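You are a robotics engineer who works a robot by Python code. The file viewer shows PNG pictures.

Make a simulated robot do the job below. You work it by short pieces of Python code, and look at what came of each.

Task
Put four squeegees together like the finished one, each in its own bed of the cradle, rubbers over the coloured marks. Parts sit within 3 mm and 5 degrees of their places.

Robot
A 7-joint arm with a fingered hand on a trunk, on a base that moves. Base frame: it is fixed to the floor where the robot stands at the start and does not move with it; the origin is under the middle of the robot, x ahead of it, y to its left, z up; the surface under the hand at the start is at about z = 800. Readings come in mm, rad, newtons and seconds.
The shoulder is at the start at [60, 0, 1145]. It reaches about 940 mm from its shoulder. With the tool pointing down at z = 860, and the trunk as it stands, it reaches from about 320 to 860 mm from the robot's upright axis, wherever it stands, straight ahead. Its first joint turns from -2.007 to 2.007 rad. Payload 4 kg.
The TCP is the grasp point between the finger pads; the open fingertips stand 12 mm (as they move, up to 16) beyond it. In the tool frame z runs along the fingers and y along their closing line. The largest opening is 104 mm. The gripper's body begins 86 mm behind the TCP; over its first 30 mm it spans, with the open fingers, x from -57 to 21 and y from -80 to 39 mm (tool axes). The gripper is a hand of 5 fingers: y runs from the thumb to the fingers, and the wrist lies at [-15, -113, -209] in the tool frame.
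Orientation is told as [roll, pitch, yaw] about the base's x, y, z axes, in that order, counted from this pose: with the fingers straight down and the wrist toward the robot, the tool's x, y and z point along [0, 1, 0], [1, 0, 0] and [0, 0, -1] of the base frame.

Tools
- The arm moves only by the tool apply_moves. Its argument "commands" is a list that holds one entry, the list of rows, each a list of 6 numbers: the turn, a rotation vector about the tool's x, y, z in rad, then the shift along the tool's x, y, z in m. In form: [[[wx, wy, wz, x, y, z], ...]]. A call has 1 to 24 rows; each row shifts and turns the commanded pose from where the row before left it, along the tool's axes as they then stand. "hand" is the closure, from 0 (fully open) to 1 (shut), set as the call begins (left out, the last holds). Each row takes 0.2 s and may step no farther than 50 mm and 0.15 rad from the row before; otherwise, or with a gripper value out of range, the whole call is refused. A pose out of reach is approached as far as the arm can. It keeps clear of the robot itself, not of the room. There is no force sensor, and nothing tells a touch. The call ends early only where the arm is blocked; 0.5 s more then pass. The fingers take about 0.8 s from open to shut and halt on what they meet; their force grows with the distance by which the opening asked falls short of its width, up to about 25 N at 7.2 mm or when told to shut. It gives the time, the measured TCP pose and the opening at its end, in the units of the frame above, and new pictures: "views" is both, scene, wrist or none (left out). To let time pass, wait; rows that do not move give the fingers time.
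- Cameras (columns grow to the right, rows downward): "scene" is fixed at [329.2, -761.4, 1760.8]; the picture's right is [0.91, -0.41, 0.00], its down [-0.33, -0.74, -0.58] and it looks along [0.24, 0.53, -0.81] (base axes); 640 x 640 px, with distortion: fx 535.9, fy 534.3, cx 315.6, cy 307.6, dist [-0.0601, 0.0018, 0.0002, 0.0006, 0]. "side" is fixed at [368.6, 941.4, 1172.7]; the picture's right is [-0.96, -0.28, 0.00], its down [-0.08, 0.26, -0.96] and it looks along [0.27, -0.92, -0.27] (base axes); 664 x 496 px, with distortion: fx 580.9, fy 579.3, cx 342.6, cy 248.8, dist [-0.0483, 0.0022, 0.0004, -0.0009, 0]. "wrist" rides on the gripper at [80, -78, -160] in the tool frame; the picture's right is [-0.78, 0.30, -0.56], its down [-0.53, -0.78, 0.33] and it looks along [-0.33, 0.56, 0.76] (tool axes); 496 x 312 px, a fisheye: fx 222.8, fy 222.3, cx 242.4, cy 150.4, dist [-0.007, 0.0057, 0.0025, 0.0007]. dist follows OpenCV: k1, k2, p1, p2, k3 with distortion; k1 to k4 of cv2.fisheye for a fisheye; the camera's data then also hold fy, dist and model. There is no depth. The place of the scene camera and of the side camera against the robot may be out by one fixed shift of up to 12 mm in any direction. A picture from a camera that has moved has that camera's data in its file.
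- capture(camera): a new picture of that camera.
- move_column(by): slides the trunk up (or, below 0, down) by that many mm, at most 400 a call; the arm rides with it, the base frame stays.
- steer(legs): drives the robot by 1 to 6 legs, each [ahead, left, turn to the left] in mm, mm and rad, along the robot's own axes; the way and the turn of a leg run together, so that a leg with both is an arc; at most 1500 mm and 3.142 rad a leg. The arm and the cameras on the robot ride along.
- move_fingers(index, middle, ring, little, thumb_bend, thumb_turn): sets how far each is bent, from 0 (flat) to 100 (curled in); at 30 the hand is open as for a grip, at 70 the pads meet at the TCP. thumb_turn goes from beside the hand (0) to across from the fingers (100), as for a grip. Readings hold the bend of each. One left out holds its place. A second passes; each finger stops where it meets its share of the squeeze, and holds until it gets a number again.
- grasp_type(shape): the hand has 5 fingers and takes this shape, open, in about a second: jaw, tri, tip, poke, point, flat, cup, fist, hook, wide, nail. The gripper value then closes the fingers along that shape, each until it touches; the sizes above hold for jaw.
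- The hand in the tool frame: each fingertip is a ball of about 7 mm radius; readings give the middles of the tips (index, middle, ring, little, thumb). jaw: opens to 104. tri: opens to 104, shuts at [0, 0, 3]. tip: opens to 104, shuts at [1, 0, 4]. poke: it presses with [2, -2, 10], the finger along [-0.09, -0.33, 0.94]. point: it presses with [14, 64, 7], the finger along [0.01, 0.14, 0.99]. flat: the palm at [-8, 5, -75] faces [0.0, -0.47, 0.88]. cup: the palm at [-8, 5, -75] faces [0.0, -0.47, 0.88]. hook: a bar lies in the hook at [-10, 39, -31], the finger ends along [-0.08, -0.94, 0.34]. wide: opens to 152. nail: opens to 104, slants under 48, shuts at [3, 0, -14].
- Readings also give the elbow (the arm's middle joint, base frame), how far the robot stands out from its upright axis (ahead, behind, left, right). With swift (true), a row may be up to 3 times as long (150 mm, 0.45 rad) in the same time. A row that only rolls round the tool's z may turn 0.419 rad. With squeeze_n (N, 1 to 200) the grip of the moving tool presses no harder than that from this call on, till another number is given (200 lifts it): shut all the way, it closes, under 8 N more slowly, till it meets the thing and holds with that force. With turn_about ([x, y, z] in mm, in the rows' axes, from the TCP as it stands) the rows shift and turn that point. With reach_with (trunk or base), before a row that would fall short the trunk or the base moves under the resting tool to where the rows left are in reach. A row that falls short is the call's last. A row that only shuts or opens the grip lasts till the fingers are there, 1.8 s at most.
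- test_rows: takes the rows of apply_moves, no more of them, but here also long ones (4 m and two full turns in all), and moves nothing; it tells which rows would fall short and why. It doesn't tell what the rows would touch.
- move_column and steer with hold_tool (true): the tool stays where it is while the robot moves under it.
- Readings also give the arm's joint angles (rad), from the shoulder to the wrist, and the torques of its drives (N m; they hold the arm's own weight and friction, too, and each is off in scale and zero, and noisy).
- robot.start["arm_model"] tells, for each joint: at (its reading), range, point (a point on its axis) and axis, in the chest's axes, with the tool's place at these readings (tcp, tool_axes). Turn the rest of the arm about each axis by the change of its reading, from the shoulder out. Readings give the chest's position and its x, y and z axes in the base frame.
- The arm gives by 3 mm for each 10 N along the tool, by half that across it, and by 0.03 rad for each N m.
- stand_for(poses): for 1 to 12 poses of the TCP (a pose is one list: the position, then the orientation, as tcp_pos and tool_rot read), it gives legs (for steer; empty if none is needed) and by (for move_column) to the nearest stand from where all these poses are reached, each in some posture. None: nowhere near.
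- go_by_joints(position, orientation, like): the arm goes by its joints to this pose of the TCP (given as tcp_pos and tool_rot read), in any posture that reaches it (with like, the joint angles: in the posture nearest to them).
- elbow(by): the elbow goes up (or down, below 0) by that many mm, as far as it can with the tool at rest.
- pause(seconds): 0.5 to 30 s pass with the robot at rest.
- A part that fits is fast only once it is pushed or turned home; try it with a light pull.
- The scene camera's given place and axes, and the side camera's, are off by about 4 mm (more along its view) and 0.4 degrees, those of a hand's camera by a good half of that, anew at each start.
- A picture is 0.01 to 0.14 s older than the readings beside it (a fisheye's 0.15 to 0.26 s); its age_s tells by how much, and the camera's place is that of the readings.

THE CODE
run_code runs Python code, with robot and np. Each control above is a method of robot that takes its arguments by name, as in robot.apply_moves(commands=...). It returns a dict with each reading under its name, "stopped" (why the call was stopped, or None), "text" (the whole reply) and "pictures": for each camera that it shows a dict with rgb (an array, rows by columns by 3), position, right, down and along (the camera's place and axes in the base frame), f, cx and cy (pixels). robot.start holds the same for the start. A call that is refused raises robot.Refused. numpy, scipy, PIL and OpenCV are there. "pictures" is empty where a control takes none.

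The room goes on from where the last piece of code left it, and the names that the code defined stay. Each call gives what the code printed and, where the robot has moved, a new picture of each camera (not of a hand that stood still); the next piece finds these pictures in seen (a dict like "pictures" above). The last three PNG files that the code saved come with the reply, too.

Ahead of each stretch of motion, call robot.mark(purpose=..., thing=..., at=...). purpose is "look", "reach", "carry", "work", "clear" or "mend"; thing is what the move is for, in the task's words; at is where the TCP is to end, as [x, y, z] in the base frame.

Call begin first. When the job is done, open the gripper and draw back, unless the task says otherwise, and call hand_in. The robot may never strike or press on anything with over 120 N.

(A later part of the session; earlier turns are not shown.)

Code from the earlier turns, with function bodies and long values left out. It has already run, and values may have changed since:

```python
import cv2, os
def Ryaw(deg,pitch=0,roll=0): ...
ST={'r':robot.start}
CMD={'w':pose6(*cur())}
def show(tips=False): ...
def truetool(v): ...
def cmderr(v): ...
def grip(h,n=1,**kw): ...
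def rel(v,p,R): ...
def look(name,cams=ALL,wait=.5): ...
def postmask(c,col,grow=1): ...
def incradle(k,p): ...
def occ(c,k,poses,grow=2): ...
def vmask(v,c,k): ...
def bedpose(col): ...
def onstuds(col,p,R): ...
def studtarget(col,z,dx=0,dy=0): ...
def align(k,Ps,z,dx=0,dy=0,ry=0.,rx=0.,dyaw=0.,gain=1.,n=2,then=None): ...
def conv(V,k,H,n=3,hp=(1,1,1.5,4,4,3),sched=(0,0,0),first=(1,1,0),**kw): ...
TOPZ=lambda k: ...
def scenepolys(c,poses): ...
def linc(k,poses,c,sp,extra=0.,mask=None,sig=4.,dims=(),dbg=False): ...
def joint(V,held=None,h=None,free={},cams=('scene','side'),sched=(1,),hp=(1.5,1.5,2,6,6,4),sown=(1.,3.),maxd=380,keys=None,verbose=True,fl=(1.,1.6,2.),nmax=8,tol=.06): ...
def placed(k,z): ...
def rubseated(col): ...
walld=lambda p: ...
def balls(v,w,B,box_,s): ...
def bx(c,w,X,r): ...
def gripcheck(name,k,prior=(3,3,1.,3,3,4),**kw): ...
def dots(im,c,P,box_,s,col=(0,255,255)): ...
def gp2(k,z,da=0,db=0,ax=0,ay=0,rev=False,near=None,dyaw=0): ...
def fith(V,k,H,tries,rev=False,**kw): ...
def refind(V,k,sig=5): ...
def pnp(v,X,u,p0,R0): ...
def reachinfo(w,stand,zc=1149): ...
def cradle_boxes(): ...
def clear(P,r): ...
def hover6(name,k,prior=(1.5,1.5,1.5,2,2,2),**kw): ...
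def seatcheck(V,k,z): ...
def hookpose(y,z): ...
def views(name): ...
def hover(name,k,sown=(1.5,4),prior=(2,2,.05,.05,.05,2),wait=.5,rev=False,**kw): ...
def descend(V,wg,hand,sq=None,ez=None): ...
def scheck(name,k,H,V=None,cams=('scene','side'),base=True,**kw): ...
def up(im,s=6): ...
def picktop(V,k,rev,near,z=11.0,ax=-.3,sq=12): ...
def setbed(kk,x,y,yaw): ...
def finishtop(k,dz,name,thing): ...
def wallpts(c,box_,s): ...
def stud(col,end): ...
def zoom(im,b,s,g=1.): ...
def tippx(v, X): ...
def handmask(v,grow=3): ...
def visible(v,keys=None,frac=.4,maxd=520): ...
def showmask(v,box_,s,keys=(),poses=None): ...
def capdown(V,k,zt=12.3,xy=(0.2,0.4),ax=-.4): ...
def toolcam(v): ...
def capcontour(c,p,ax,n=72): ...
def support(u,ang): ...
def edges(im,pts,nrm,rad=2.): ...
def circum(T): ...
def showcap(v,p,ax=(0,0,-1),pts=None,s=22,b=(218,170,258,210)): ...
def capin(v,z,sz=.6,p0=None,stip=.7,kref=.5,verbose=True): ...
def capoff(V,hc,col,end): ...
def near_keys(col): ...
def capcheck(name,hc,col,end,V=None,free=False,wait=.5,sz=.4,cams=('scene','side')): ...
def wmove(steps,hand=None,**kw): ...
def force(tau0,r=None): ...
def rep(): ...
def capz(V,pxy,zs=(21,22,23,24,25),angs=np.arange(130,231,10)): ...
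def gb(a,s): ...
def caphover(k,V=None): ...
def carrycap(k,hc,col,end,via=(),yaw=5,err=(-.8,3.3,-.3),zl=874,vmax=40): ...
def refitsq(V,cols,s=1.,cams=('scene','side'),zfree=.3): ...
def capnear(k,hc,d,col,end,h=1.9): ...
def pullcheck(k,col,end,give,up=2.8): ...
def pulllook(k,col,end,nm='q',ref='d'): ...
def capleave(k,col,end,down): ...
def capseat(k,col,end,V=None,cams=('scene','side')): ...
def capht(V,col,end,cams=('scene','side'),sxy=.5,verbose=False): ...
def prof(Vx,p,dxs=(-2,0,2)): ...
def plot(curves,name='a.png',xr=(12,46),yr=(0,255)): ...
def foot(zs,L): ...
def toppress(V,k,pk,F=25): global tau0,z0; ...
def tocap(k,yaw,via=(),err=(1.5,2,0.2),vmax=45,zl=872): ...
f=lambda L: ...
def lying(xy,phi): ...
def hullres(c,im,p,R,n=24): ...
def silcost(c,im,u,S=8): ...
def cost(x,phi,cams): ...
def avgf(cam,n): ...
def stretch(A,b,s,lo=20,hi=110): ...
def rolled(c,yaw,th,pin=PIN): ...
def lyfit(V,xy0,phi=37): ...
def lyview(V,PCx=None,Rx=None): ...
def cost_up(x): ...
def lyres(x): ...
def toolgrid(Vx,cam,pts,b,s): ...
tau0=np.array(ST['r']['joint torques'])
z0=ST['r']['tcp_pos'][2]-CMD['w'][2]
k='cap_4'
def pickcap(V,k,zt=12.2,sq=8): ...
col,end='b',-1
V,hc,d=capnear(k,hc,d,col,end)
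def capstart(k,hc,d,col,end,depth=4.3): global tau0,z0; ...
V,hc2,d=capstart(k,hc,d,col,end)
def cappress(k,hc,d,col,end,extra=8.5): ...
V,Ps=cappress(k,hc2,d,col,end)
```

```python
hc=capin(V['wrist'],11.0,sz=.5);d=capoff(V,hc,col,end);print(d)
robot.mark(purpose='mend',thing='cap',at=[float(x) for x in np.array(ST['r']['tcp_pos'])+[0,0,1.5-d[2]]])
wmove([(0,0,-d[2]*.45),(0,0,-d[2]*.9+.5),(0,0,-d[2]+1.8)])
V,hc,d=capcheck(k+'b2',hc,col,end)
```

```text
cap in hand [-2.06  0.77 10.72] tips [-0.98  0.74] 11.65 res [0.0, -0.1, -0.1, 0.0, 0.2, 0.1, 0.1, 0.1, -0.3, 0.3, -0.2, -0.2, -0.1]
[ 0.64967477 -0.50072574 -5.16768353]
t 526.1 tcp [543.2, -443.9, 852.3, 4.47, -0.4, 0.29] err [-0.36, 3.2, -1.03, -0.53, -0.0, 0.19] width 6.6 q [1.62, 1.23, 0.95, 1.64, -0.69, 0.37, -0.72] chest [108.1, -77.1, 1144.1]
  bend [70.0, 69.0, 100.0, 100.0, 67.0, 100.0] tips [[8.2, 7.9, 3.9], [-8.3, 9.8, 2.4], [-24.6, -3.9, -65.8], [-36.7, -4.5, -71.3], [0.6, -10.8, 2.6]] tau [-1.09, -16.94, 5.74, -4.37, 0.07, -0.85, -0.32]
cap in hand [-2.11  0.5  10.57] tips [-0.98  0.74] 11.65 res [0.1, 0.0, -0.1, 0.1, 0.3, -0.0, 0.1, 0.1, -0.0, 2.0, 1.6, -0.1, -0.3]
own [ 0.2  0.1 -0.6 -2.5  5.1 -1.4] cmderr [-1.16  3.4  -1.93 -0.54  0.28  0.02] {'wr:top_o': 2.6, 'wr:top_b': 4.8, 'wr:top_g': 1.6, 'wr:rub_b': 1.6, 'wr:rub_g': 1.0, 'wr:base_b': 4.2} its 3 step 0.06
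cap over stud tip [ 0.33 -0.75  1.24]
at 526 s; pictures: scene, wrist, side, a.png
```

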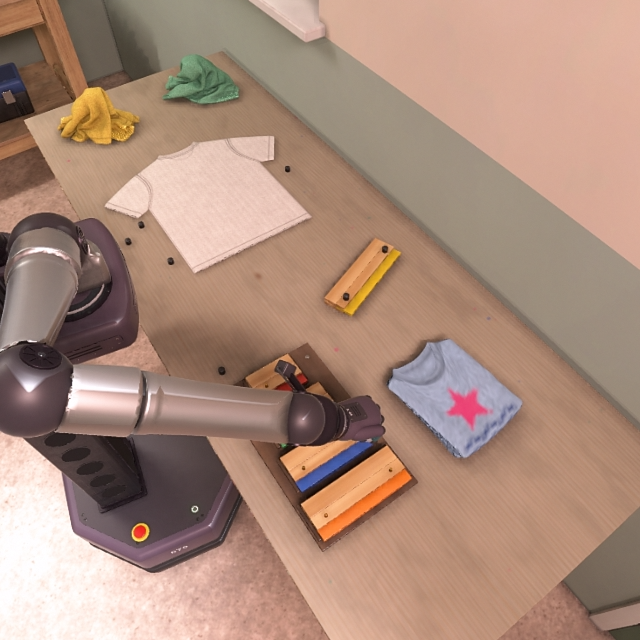

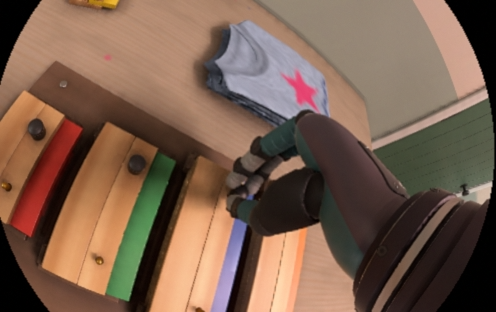

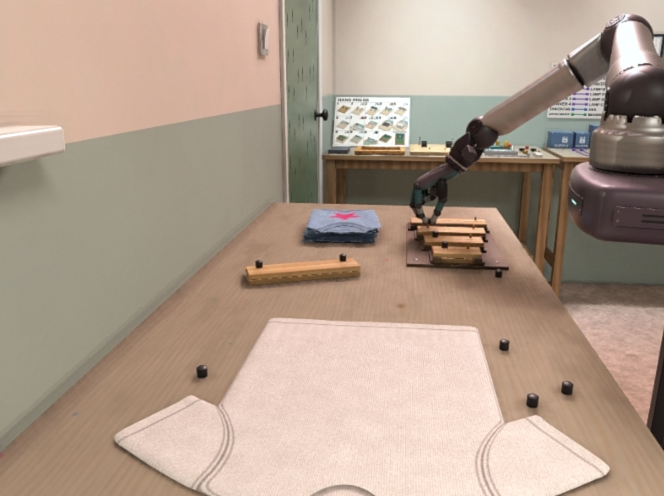

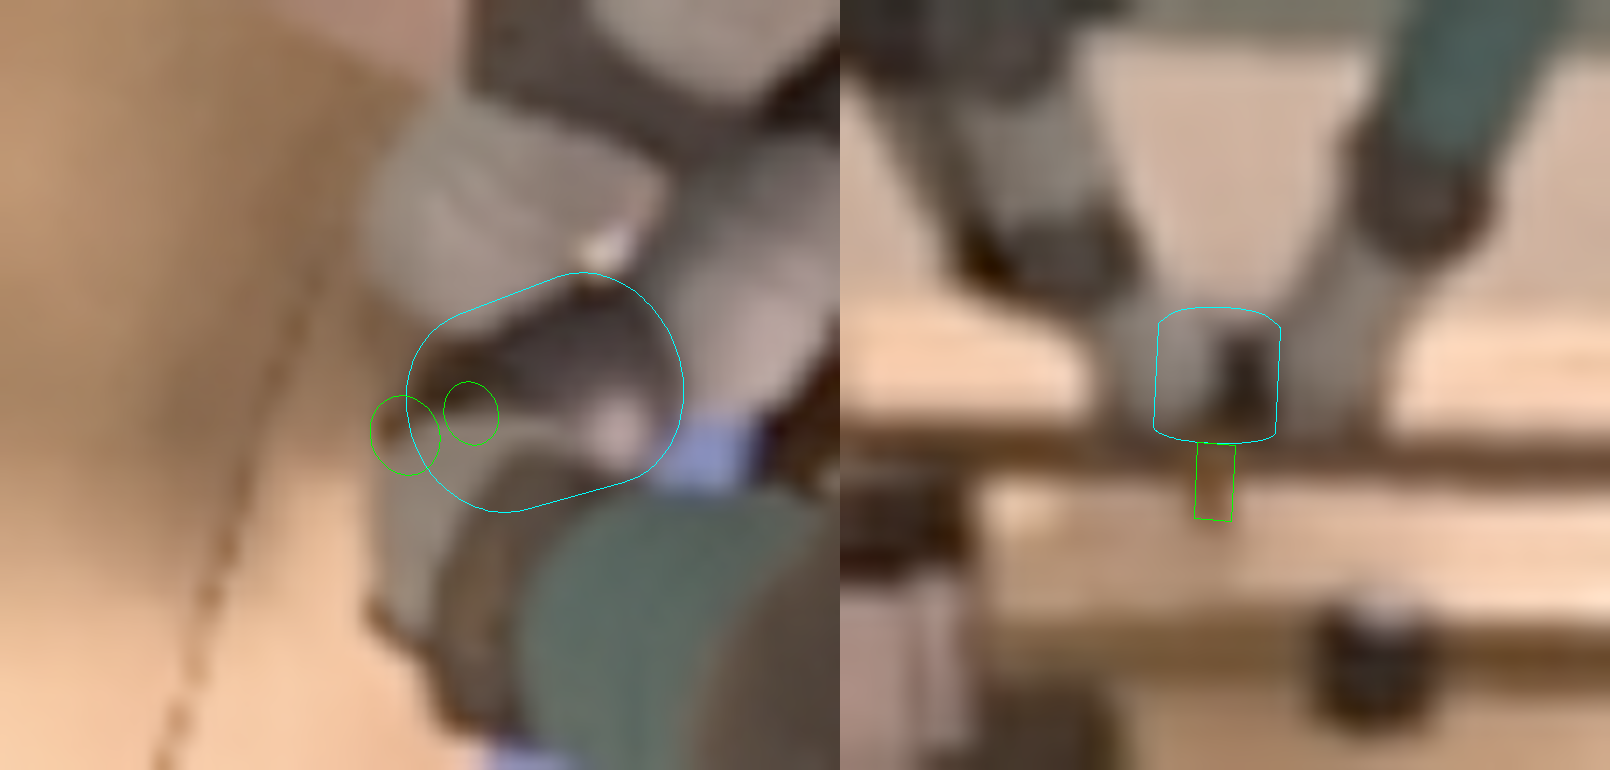

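```python
V,hc,d=capcheck(k+'b2',hc,col,end,V=V,free=True)
V,hc2,d=capstart(k,hc,np.r_[d[:2]*.5,d[2]],col,end,depth=5.3)
```

```text
t 526.1 tcp [543.2, -443.9, 852.3, 4.47, -0.4, 0.29] err [-0.36, 3.2, -1.03, -0.53, -0.0, 0.19] width 6.6 q [1.62, 1.23, 0.95, 1.64, -0.69, 0.37, -0.72] chest [108.1, -77.1, 1144.1]
  bend [70.0, 69.0, 100.0, 100.0, 67.0, 100.0] tips [[8.2, 7.9, 3.9], [-8.3, 9.8, 2.4], [-24.6, -3.9, -65.8], [-36.7, -4.5, -71.3], [0.6, -10.8, 2.6]] tau [-1.09, -16.94, 5.74, -4.37, 0.07, -0.85, -0.32]
cap in hand [-2.04  0.44 10.44] tips [-0.98  0.74] 11.65 res [0.0, 0.0, -0.1, 0.1, 0.3, -0.0, 0.1, 0.1, -0.0, 2.0, 1.6, -0.1, -0.3]
own [ 0.4  0.2 -0.5 -3.9  5.9 -0.9] cmderr [-1.    3.49 -1.85 -0.51  0.33 -0.05] {'wr:top_b': 3.4, 'wr:top_g': 1.8, 'wr:rub_b': 0.9, 'wr:rub_g': 1.0, 'wr:base_b': 1.3, 'sc:top_b': 2.1, 'sc:base_b': 0.0, 'si:top_b': 2.2, 'si:base_b': 0.0} its 7 step 0.06
top_b (array([ 1.42,  0.22, 11.1 ]), array([-0.04,  0.12, -0.22]))
base_b (array([ 1.49, -0.3 , -0.  ]), array([ 0. ,  0. , -0.1]))
cap over stud tip [0.26 0.05 1.44]
t 527.9 tcp [542.2, -444.8, 845.6, 4.47, -0.46, 0.29] err [-1.26, 2.32, -0.99, -0.53, -0.06, 0.19] width 6.8 q [1.62, 1.24, 0.94, 1.63, -0.69, 0.36, -0.72] chest [108.3, -77.0, 1144.1]
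  bend [70.0, 69.0, 100.0, 100.0, 67.0, 100.0] tips [[8.2, 7.9, 3.9], [-8.3, 9.8, 2.4], [-24.6, -3.9, -65.8], [-36.7, -4.5, -71.3], [0.6, -10.8, 2.6]] tau [-0.43, -17.01, 5.29, -4.17, 0.0, -0.68, -0.34]
cap in hand [-1.79  0.41  9.93] tips [-0.98  0.74] 11.65 res [-0.0, -0.2, -0.0, -0.1, 0.1, -0.1, 0.1, 0.1, -0.2, 0.1, -0.2, -0.2, 0.0]
own [ 0.7 -0.5  0.1 -4.9  4.9 -0.1] cmderr [-0.64  3.71 -0.85 -0.48  0.22 -0.18] {'wr:top_b': 2.3, 'wr:top_g': 1.7, 'wr:rub_b': 1.6, 'wr:rub_g': 1.6, 'wr:base_b': 1.0} its 4 step 0.0
cap over stud tip [ 0.49  0.47 -3.78]
527.9 z 845.6 give 0.0 F [ 1.2  0.  -0.1] [[8.2, 7.9, 3.9], [-8.3, 9.8, 2.4], [0.6, -10.8, 2.6]]
in-hand change [ 0.25 -0.03 -0.51]
at 528 s; pictures: scene, wrist, side, a.png
```

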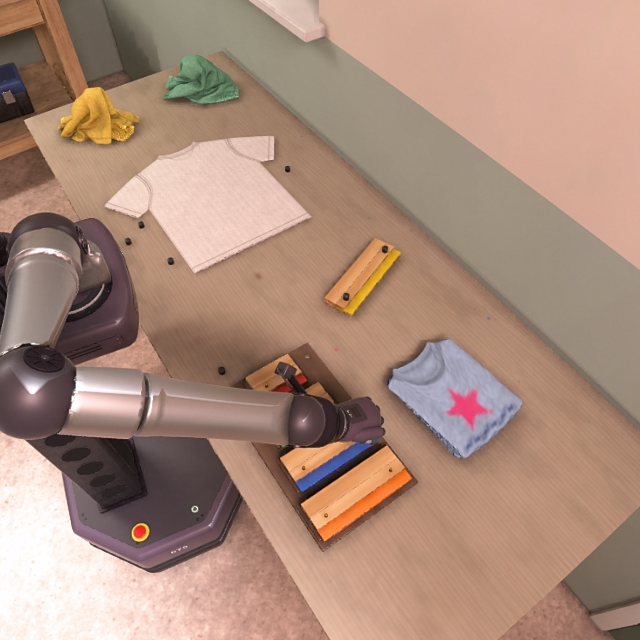

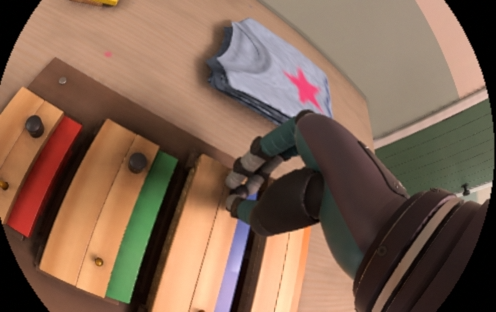

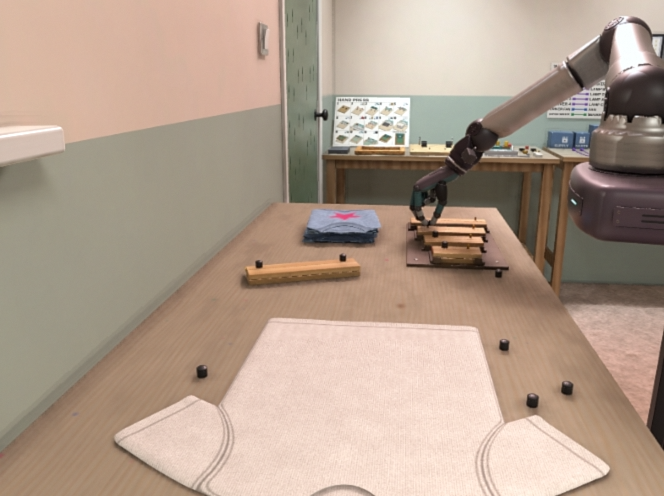

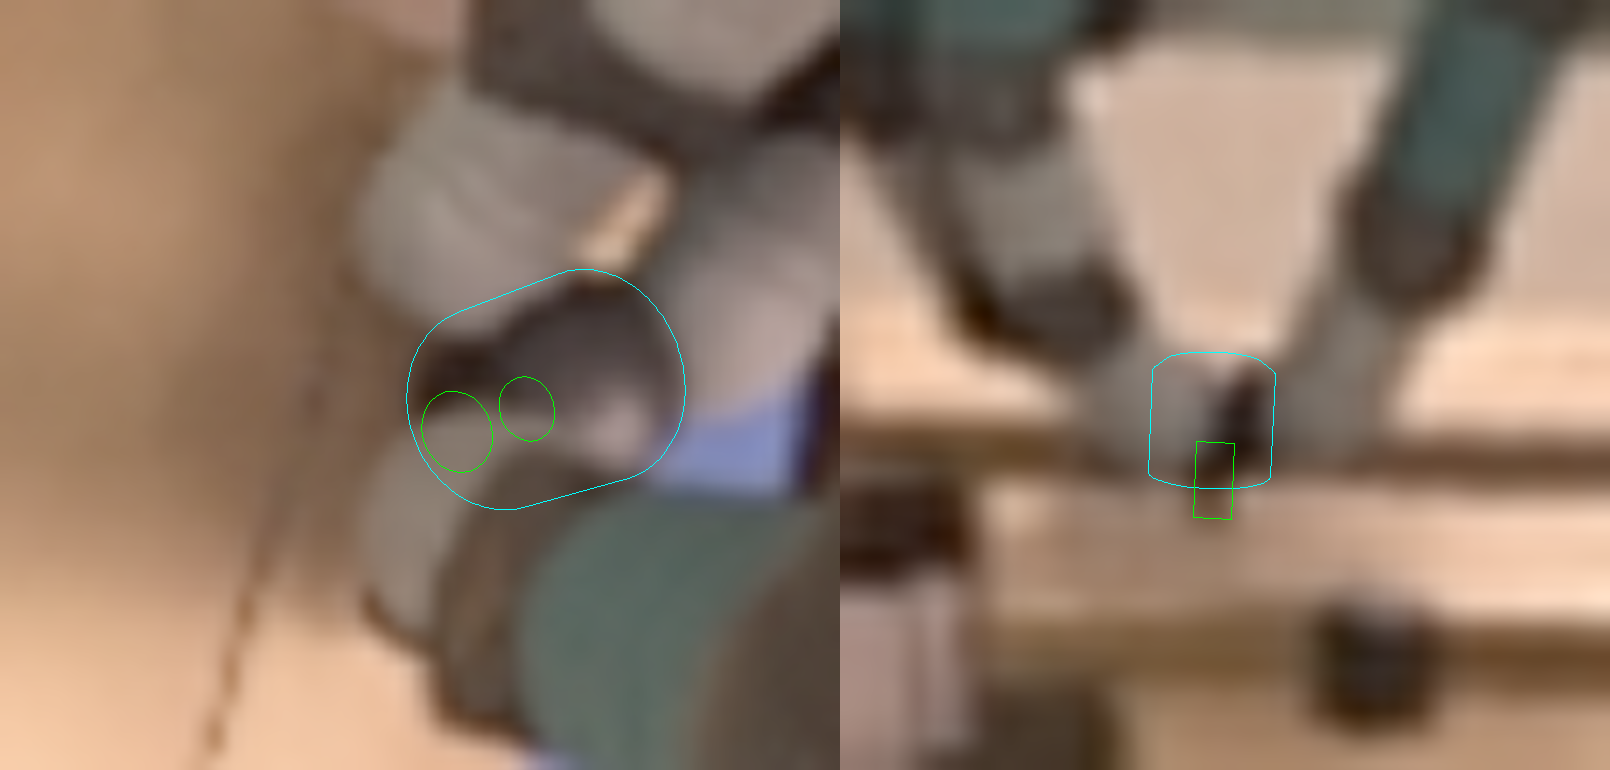

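```python
def capregrip(V,k,col,end,zt=14.7):
    tz=(truetool(V['wrist'])[0]-stud(col,end))[2];dz=24+zt-tz
    if abs(dz)<.7: dz=0
    robot.mark(purpose='work',thing='cap',at=[float(x) for x in np.array(ST['r']['tcp_pos'])+[0,0,dz-2]])
    wmove([(0,0,dz*.3),(0,0,dz)],hand=1-16/104)
    V=look(k+'e',wait=0);joint(V,free={},sched=(1,0),nmax=12,keys=near_keys(col),cams=());show(True)
    t,R=truetool(V['wrist']);ps=stud(col,end);h=R.T@(ps+[0,0,24]-t);print('expected in hand',h.round(2))
    hc=capin(V['wrist'],h[2],sz=2,p0=h,stip=50);cv2.imwrite('a.png',showcap(V['wrist'],h,s=12,b=(200,160,265,220))[...,::-1]);return V,h
V,h=capregrip(V,k,col,end)
```

```text
own [ 0.5  1.1 -0.3 -3.4  4.8  0.3] cmderr [-1.    3.5  -1.01 -0.52  0.25 -0.06] {'wr:top_b': 1.9, 'wr:top_g': 2.4, 'wr:rub_b': 2.2, 'wr:rub_g': 1.4, 'wr:base_b': 2.2} its 4 step 0.0
t 529.5 tcp [542.7, -442.4, 848.0, 4.47, -0.4, 0.29] err [-0.76, 4.72, 0.12, -0.53, -0.0, 0.19] width 16.4 q [1.62, 1.24, 0.94, 1.64, -0.69, 0.37, -0.72] chest [108.1, -77.1, 1144.1]
  bend [65.0, 64.0, 96.0, 97.0, 64.0, 100.0] tips [[7.3, 13.6, 4.0], [-8.1, 15.2, 4.0], [-24.6, -7.3, -56.0], [-37.0, -7.9, -62.9], [0.1, -16.7, 2.1]] tau [-1.07, -17.25, 5.75, -4.15, 0.08, -0.78, -0.3]
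expected in hand [-2.07  0.26 14.54]
cap in hand [-2.39  0.26 14.54] tips [-1.92 -0.21] 16.61 res [0.1, 0.0, 0.1, -0.1, 0.1, -0.1, -0.1, 0.2, 0.0, 0.0, 0.0, 0.2, -0.1]
at 530 s; pictures: scene, wrist, side, a.png
```

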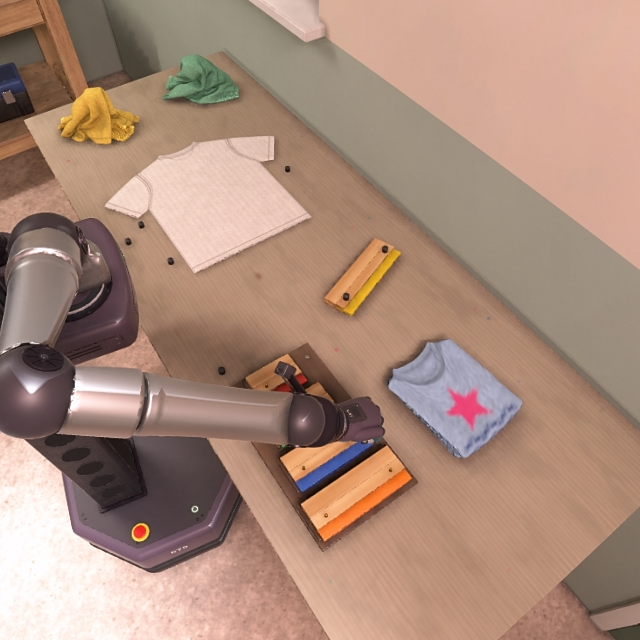

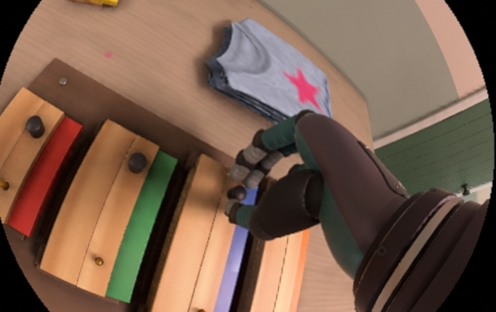

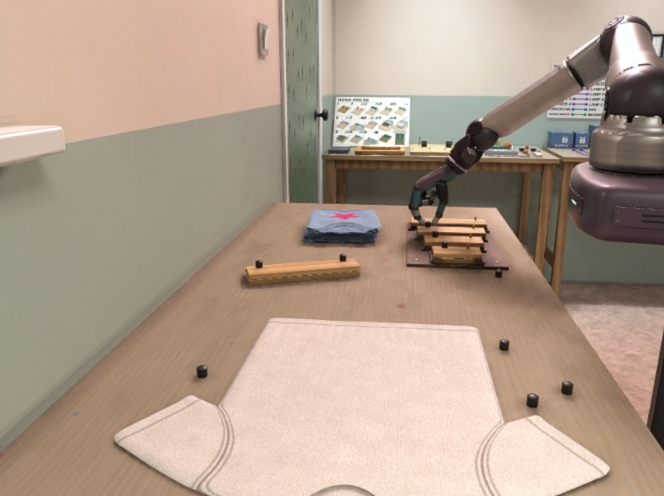

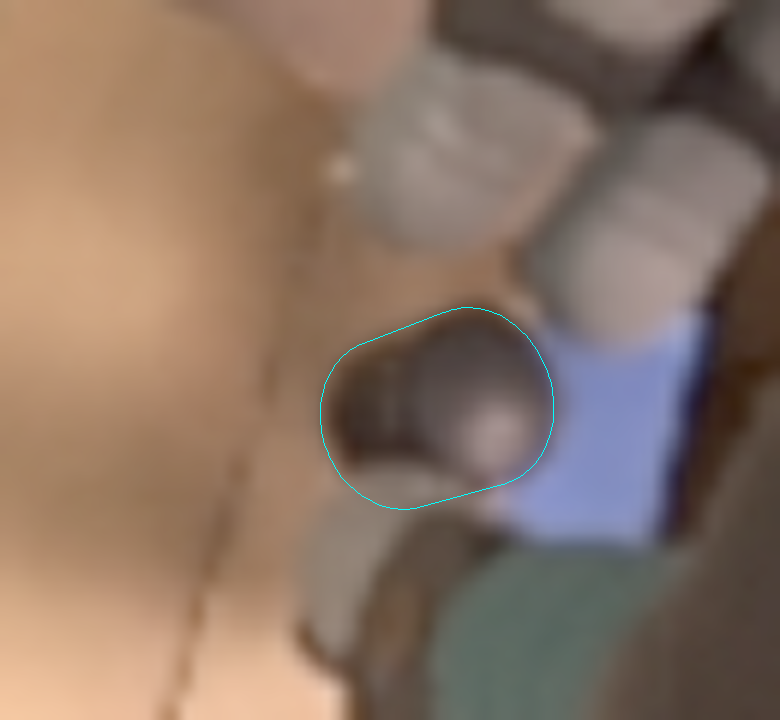

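```python
def caphome(k,h,col,end,extra=9.5):
    global tau0,z0;tau0=np.array(ST['r']['joint torques']);z0=ST['r']['tcp_pos'][2]-CMD['w'][2]
    g=(Ryaw(*CMD['w'][3:])@[h[0]+.7,h[1]-.6,0])[:2]*.7
    if np.linalg.norm(g)<.5: g=g*0
    dz=-1-extra
    wmove([(*g,0),(*g,0),(*g,-.5),(*g,dz*.35),(*g,dz*.7),(*g,dz)],hand=1,squeeze_n=15);rep()
    V,hc3,d3=capcheck(k+'d',h-[0,0,1.3],col,end,sz=1.5,wait=0);tz=(truetool(V['wrist'])[0]-stud(col,end))[2];print('tool over plate',tz.round(1),'tips over wood',(tz-V['wrist']['tips'][[0,1,4],2]-7.2-22.35).round(1))
    cv2.imwrite('b.png',cv2.imread('a.png'))
    give=cmderr(V['wrist'])[2]+.9;up=4.2
    wmove([(0,0,give*.55),(0,0,give+up*.3),(0,0,give+up*.75),(0,0,give+up)],hand=1,squeeze_n=8);rep()
    return pulllook(k,col,end)
V,Ps=caphome(k,h,col,end)
```

```text
531.3 z 840.9 give 3.4 F [-0.7  0.8  9.1] [[7.7, 4.9, 2.2], [-8.4, 10.3, 3.5], [1.3, -9.5, 1.6]]
t 531.3 tcp [541.3, -444.3, 840.9, 4.58, -0.46, 0.17] err [-2.0, 3.79, 3.52, -0.42, -0.06, 0.07] width 9.2 q [1.62, 1.25, 0.93, 1.63, -0.7, 0.36, -0.73] chest [105.6, -76.8, 1146.4]
  bend [71.0, 68.0, 99.0, 100.0, 67.0, 100.0] tips [[7.7, 4.9, 2.2], [-8.4, 10.3, 3.5], [-23.7, -6.7, -62.2], [-35.5, -8.4, -67.8], [1.3, -9.5, 1.6]] tau [-1.01, -14.65, 2.27, -3.39, -0.36, -0.39, -0.41]
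cap in hand [-2.61 -0.92 16.93] tips [-2.61  0.86] 11.07 res [-2.0, -1.5, -0.6, -0.3, 0.0, -2.2, 1.1, 0.5, -0.3, 0.7, 2.1, -0.3, -0.3]
own [ 0.1 -0.2 -0.6 -3.6  4.3 -1. ] cmderr [-1.32  4.43  3.32 -0.45  0.14 -0.09] {'wr:top_b': 4.3, 'wr:top_g': 1.0, 'wr:rub_b': 1.6, 'wr:rub_g': 2.1, 'wr:base_b': 1.7} its 4 step 0.0
cap over stud tip [ -1.56  -0.68 -15.83]
tool over plate 32.4 tips over wood [ 0.6 -0.7  1.2]
532.8 z 844.9 give -1.0 F [-0.7  0.5  0.5] [[7.7, 7.7, 3.2], [-9.0, 11.1, 3.3], [-1.2, -9.4, 3.5]]
own [ 1.3  0.4 -0.3 -1.   0.5 -1.5] cmderr [-1.18  3.97 -0.77 -0.55  0.08  0.03] {'wr:top_o': 1.7, 'wr:top_b': 1.9, 'wr:top_g': 0.8, 'wr:rub_g': 1.2, 'sc:top_b': 1.5, 'si:top_b': 3.7} its 11 step 0.04
{'far': [-0.37, 1.33, 10.75], 'near': [-0.37, 0.68, 10.79], 'rot': [-0.5, -0.02, -0.34]} tool [-0.8  1.5 36.7]
cap in hand [-4.01  1.98 11.36] tips [-2.74  1.16] 12.07 res [0.4, 0.2, -0.0, 0.2, 0.3, 0.2, -0.0, 0.3, 0.4, 0.5, 0.2, 0.2, 0.5]
at 533 s; pictures: scene, wrist, side, b.png, a.png
```

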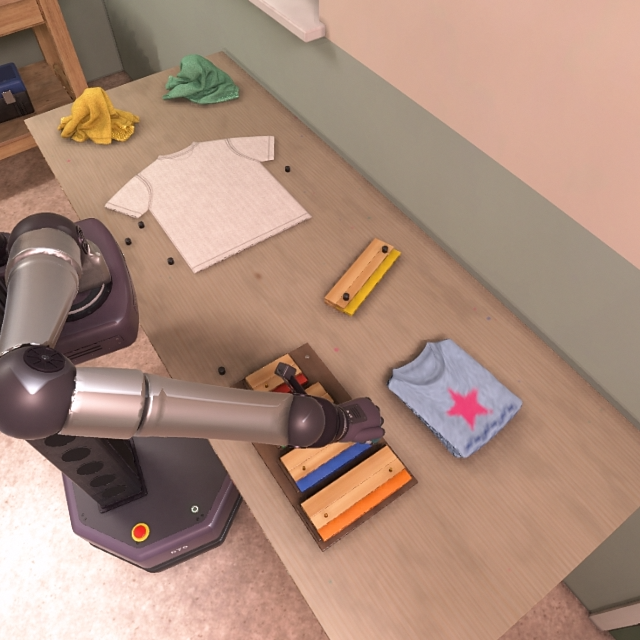

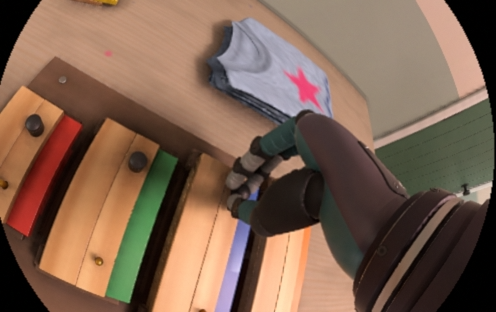

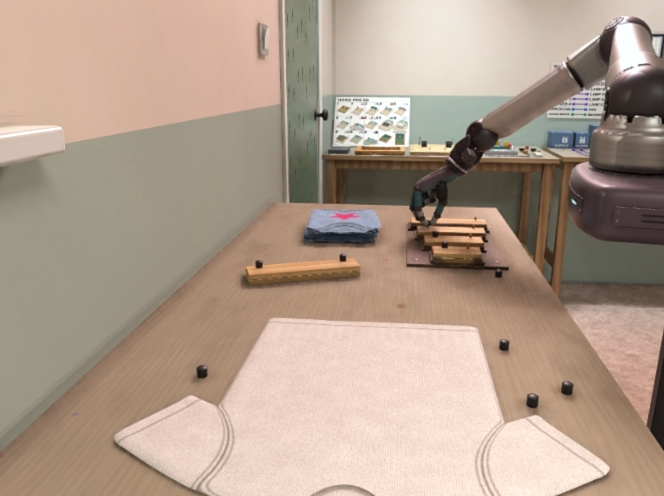

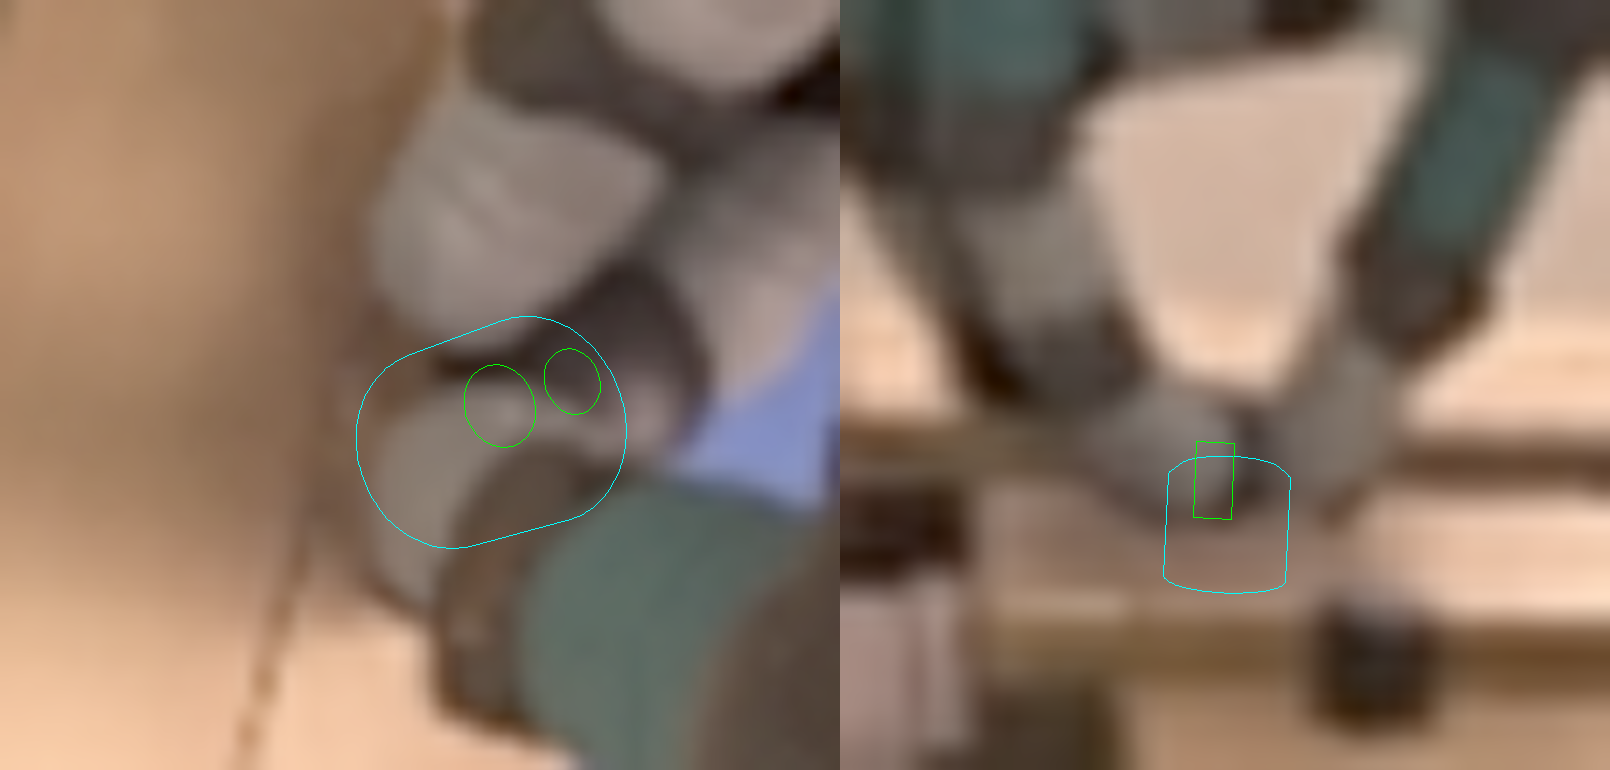

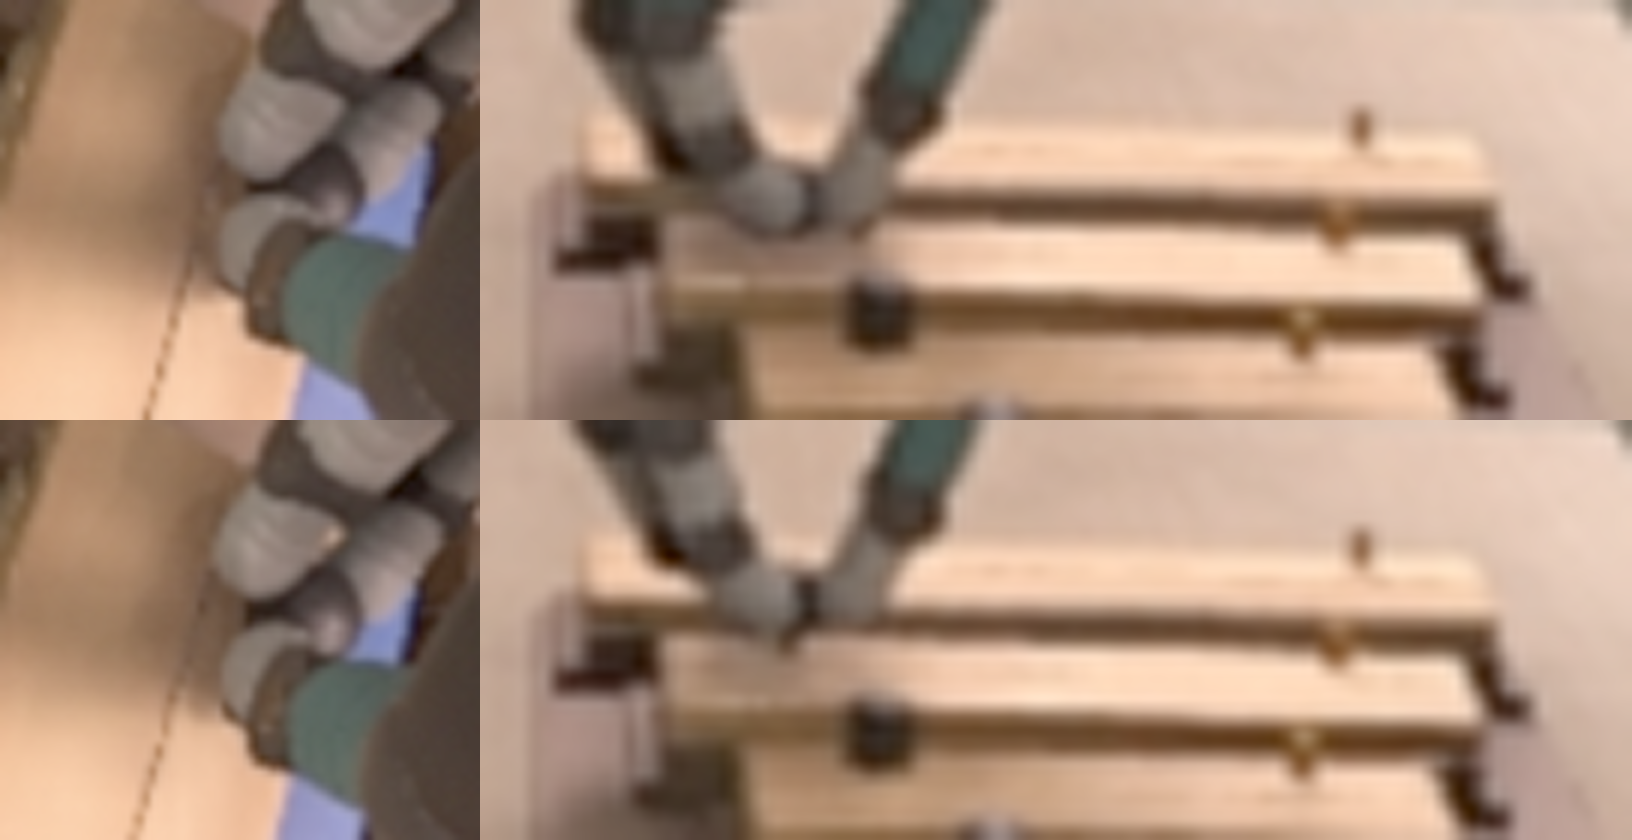

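```python
import inspect
k='cap_4';col,end='b',-1
robot.mark(purpose='mend',thing='cap',at=[543.0,-445.0,842.5])
V,Ps=capleave(k,col,end,2.5)
```

```text
t 536.7 tcp [543.4, -444.1, 859.0, 4.47, -0.4, 0.29] err [0.1, 3.99, -1.29, -0.53, -0.0, 0.19] width 25.2 q [1.63, 1.22, 0.96, 1.64, -0.68, 0.39, -0.72] chest [107.4, -77.9, 1145.0]
own [ 1.3 -0.1 -0.6 -1.   5.2 -2.9] cmderr [-1.41  2.71 -1.63 -0.57  0.35  0.07] {'wr:top_o': 2.5, 'wr:top_b': 2.7, 'wr:top_g': 1.9, 'wr:rub_b': 1.2, 'wr:rub_g': 2.2, 'wr:base_b': 0.4, 'wr:cap_4': 1.6, 'sc:cap_4': 1.7, 'sc:top_b': 1.4, 'sc:base_b': 0.0, 'sc:rub_b': 1.7, 'si:cap_4': 1.9, 'si:top_b': 2.9, 'si:base_b': 0.0} its 9 step 0.05
cap foot over hole [0.65 0.23 1.27] over plate 23.44 [array([ 1.37,  0.74, 10.96]), array([-0.14,  0.21, -0.34])] (array([ 1.49,  0.21, -0.  ]), array([ 0.  ,  0.  , -0.28]))
at 537 s; pictures: scene, wrist, side, a.png
```

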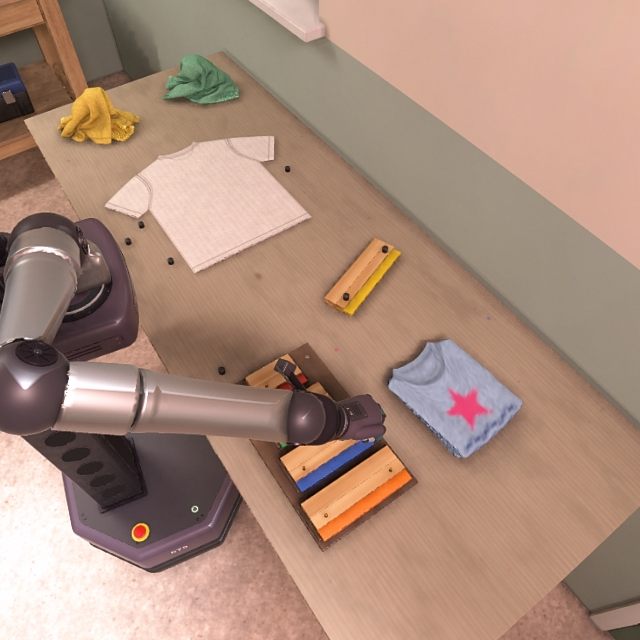

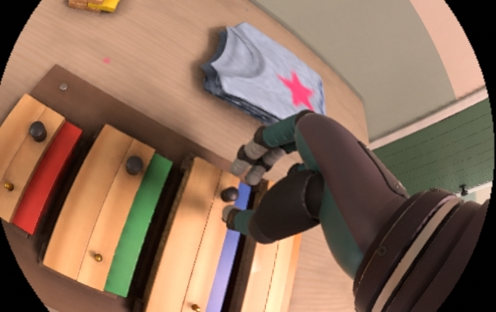

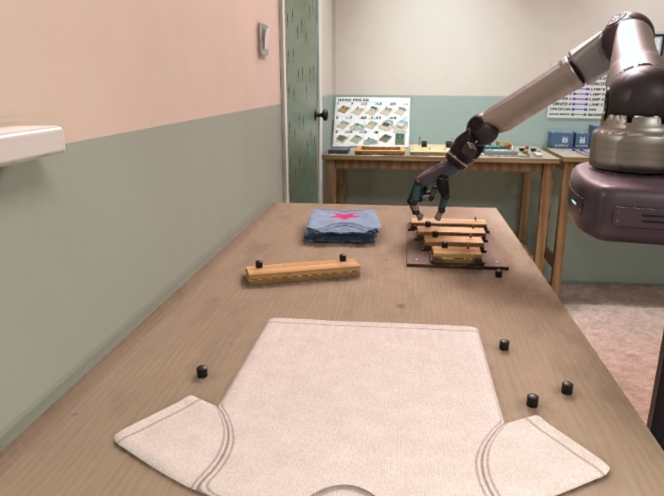

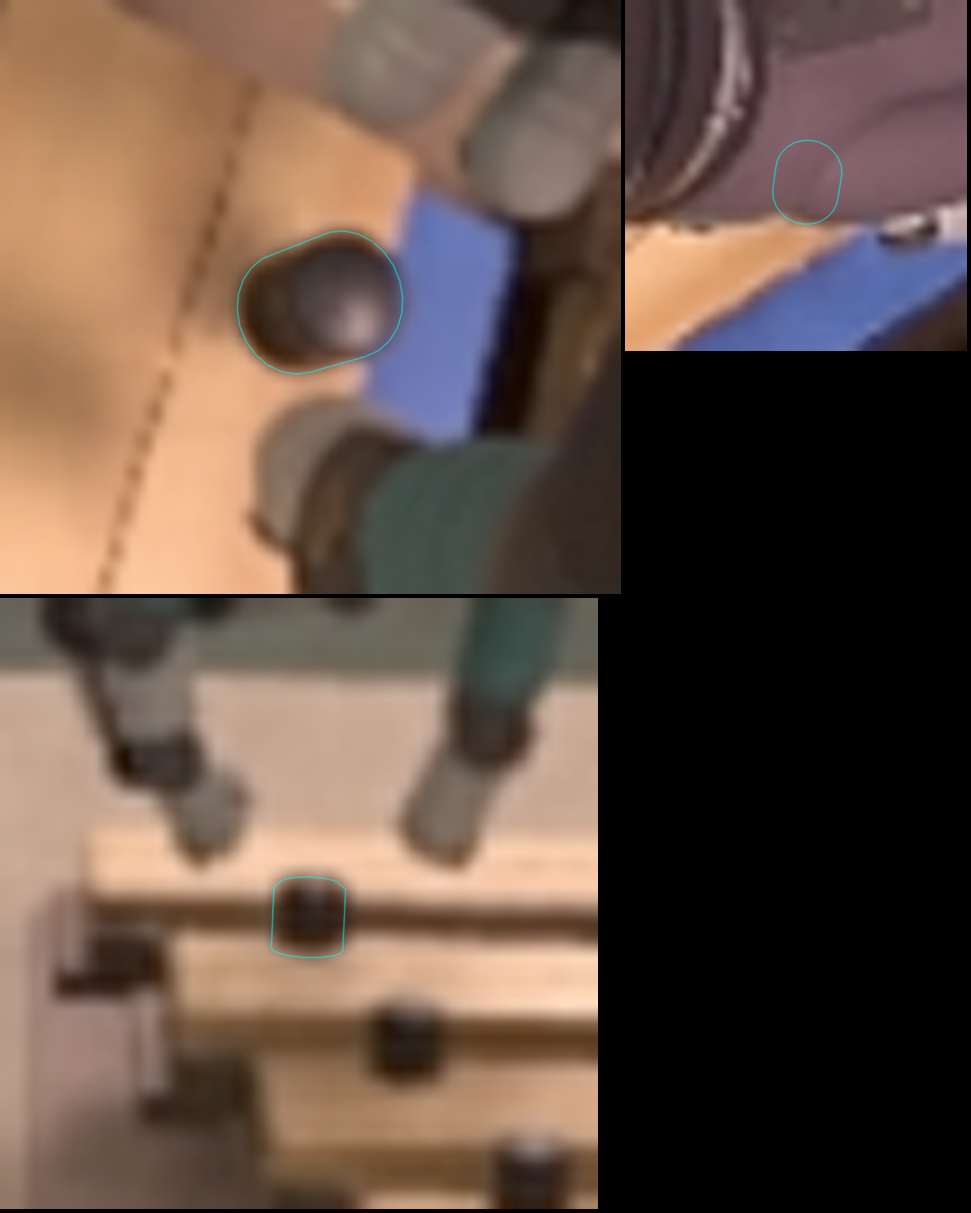

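```python
print(rel(V['wrist'],Ps[k][0],np.eye(3))[0].round(2))
toppress(V,k,Ps[k][0],F=27)
V=look(k+'p');V,Ps=capseat(k,col,end,V=V)
```

```text
[-1.52  1.84 26.88]
539.6 z 853.7 give 8.5 F [-3.2  0.2 16.5] [[9.8, 2.7, 4.2], [-8.4, 3.7, 3.2], [0.1, 0.3, 2.3]]
t 542.0 tcp [542.0, -446.2, 860.0, 4.58, -0.52, 0.17] err [-1.3, 1.89, -0.29, -0.42, -0.12, 0.07] width 25.5 q [1.63, 1.22, 0.95, 1.64, -0.67, 0.38, -0.73] chest [107.9, -77.5, 1144.7]
own [ 1.2 -0.2 -0.5 -2.5  4.2 -2.9] cmderr [-1.6   3.15 -1.24 -0.57  0.29 -0.02] {'wr:top_o': 2.1, 'wr:top_b': 2.7, 'wr:top_g': 2.0, 'wr:rub_b': 1.2, 'wr:rub_g': 3.0, 'wr:base_b': 0.5, 'wr:cap_4': 1.5, 'sc:cap_4': 2.4, 'sc:top_b': 3.0, 'sc:base_b': 0.0, 'sc:rub_b': 1.6, 'si:cap_4': 2.1, 'si:top_b': 2.9, 'si:base_b': 0.0} its 6 step 0.04
cap foot over hole [0.46 0.65 0.57] over plate 22.56 [array([ 1.1 ,  0.94, 10.93]), array([-0.09,  0.05, -0.36])] (array([1.44, 0.36, 0.  ]), array([ 0.  ,  0.  , -0.29]))
at 542 s; pictures: scene, wrist, side, a.png
```

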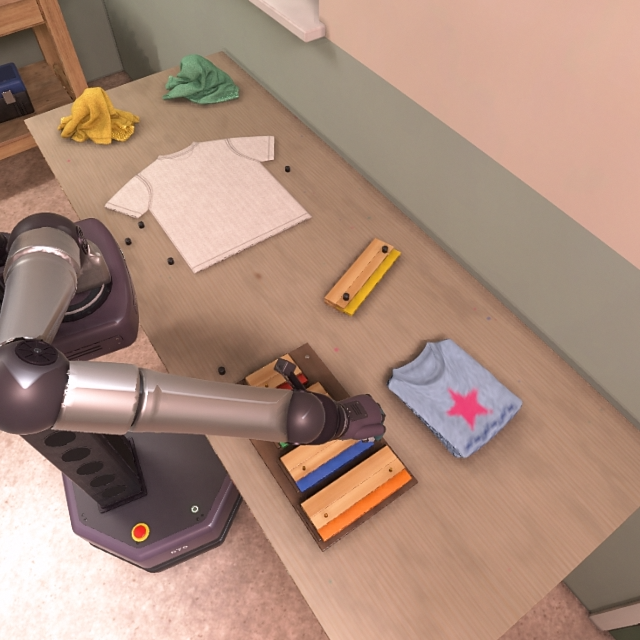

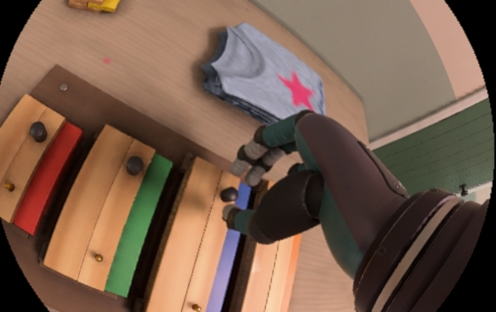

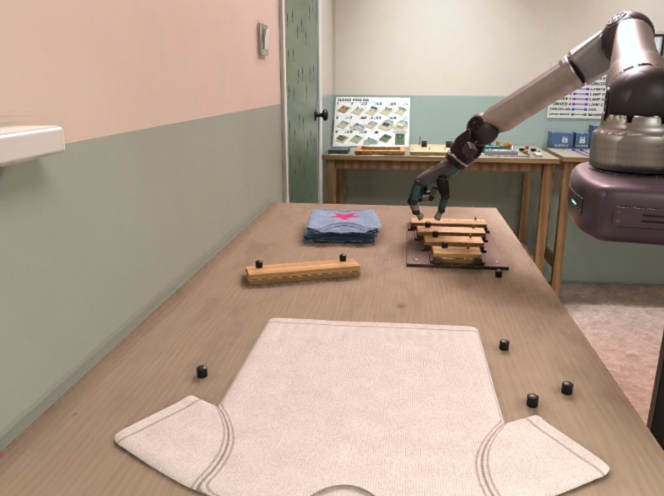

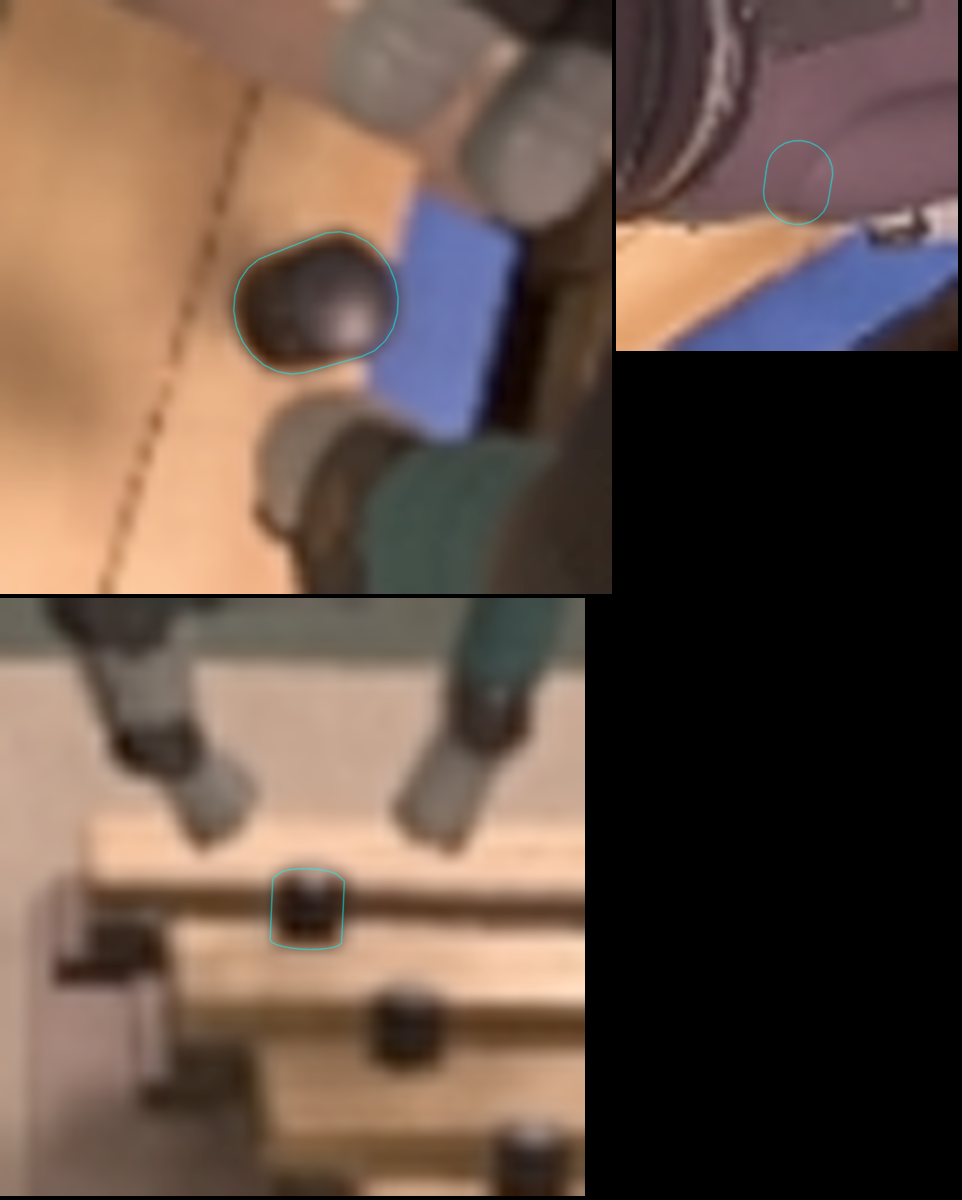

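```python
def cappull(V,k,col,end,pk,zt=35.5,up=3.2,sq=3,nm='q'):
    t,R=truetool(V['wrist']);ps=stud(col,end);h=rel(V['wrist'],pk,np.eye(3))[0]
    g=(R@[h[0]+.2,h[1]-.6,0])[:2]*.9;dz=ps[2]+zt-t[2]
    print('g',g.round(1),'dz',round(dz,1))
    robot.mark(purpose='work',thing='cap',at=[float(x) for x in np.array(ST['r']['tcp_pos'])+[*g,dz+up]])
    wmove([(*g*.6,dz*.25),(*g,dz*.6),(*g,dz*.9),(*g,dz)])
    grip(1,squeeze_n=sq);show(True)
    V0=look(k+nm+'0',wait=0)
    wmove([(0,0,up*.35),(0,0,up*.7),(0,0,up)])
    return pulllook(k,col,end,nm=nm,ref=nm+'0')
V,Pq=cappull(V,k,col,end,Ps[k][0],nm='r')
```

```text
g [ 1.5 -1.2] dz -15.2
t 544.7 tcp [543.4, -446.3, 844.6, 4.58, -0.52, 0.17] err [-1.38, 3.02, -0.47, -0.42, -0.12, 0.07] width 6.7 q [1.62, 1.25, 0.93, 1.62, -0.68, 0.37, -0.74] chest [107.8, -77.5, 1144.7]
  bend [67.0, 68.0, 97.0, 98.0, 67.0, 100.0] tips [[8.8, 11.2, 4.7], [-9.2, 9.8, 4.3], [-24.3, -7.7, -58.7], [-35.4, -8.3, -64.3], [-0.2, -11.9, 3.2]] tau [-1.31, -17.53, 5.91, -3.83, 0.09, -0.96, -0.25]
own [ 0.9  0.3 -0.6 -1.2  1.8 -3.3] cmderr [-1.65  3.06 -1.47 -0.54  0.08  0.  ] {'wr:top_o': 1.7, 'wr:top_b': 1.9, 'wr:top_g': 2.0, 'wr:rub_g': 2.6, 'sc:top_b': 1.3, 'si:top_b': 3.5} its 5 step 0.05
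{'far': [-1.36, 0.07, 12.12], 'near': [-1.37, 0.22, 11.1], 'rot': [-0.21, 0.53, 0.08]} tool [ 0.   0.2 38.5]
cap in hand [ 0.63  0.91 13.8 ] tips [0.53 1.12] 13.04 res [-0.1, -0.2, -0.3, 0.1, 0.3, 0.2, 0.1, -0.1, -0.5, -0.1, 0.2, -0.1, -0.1]
at 546 s; pictures: scene, wrist, side, a.png
```

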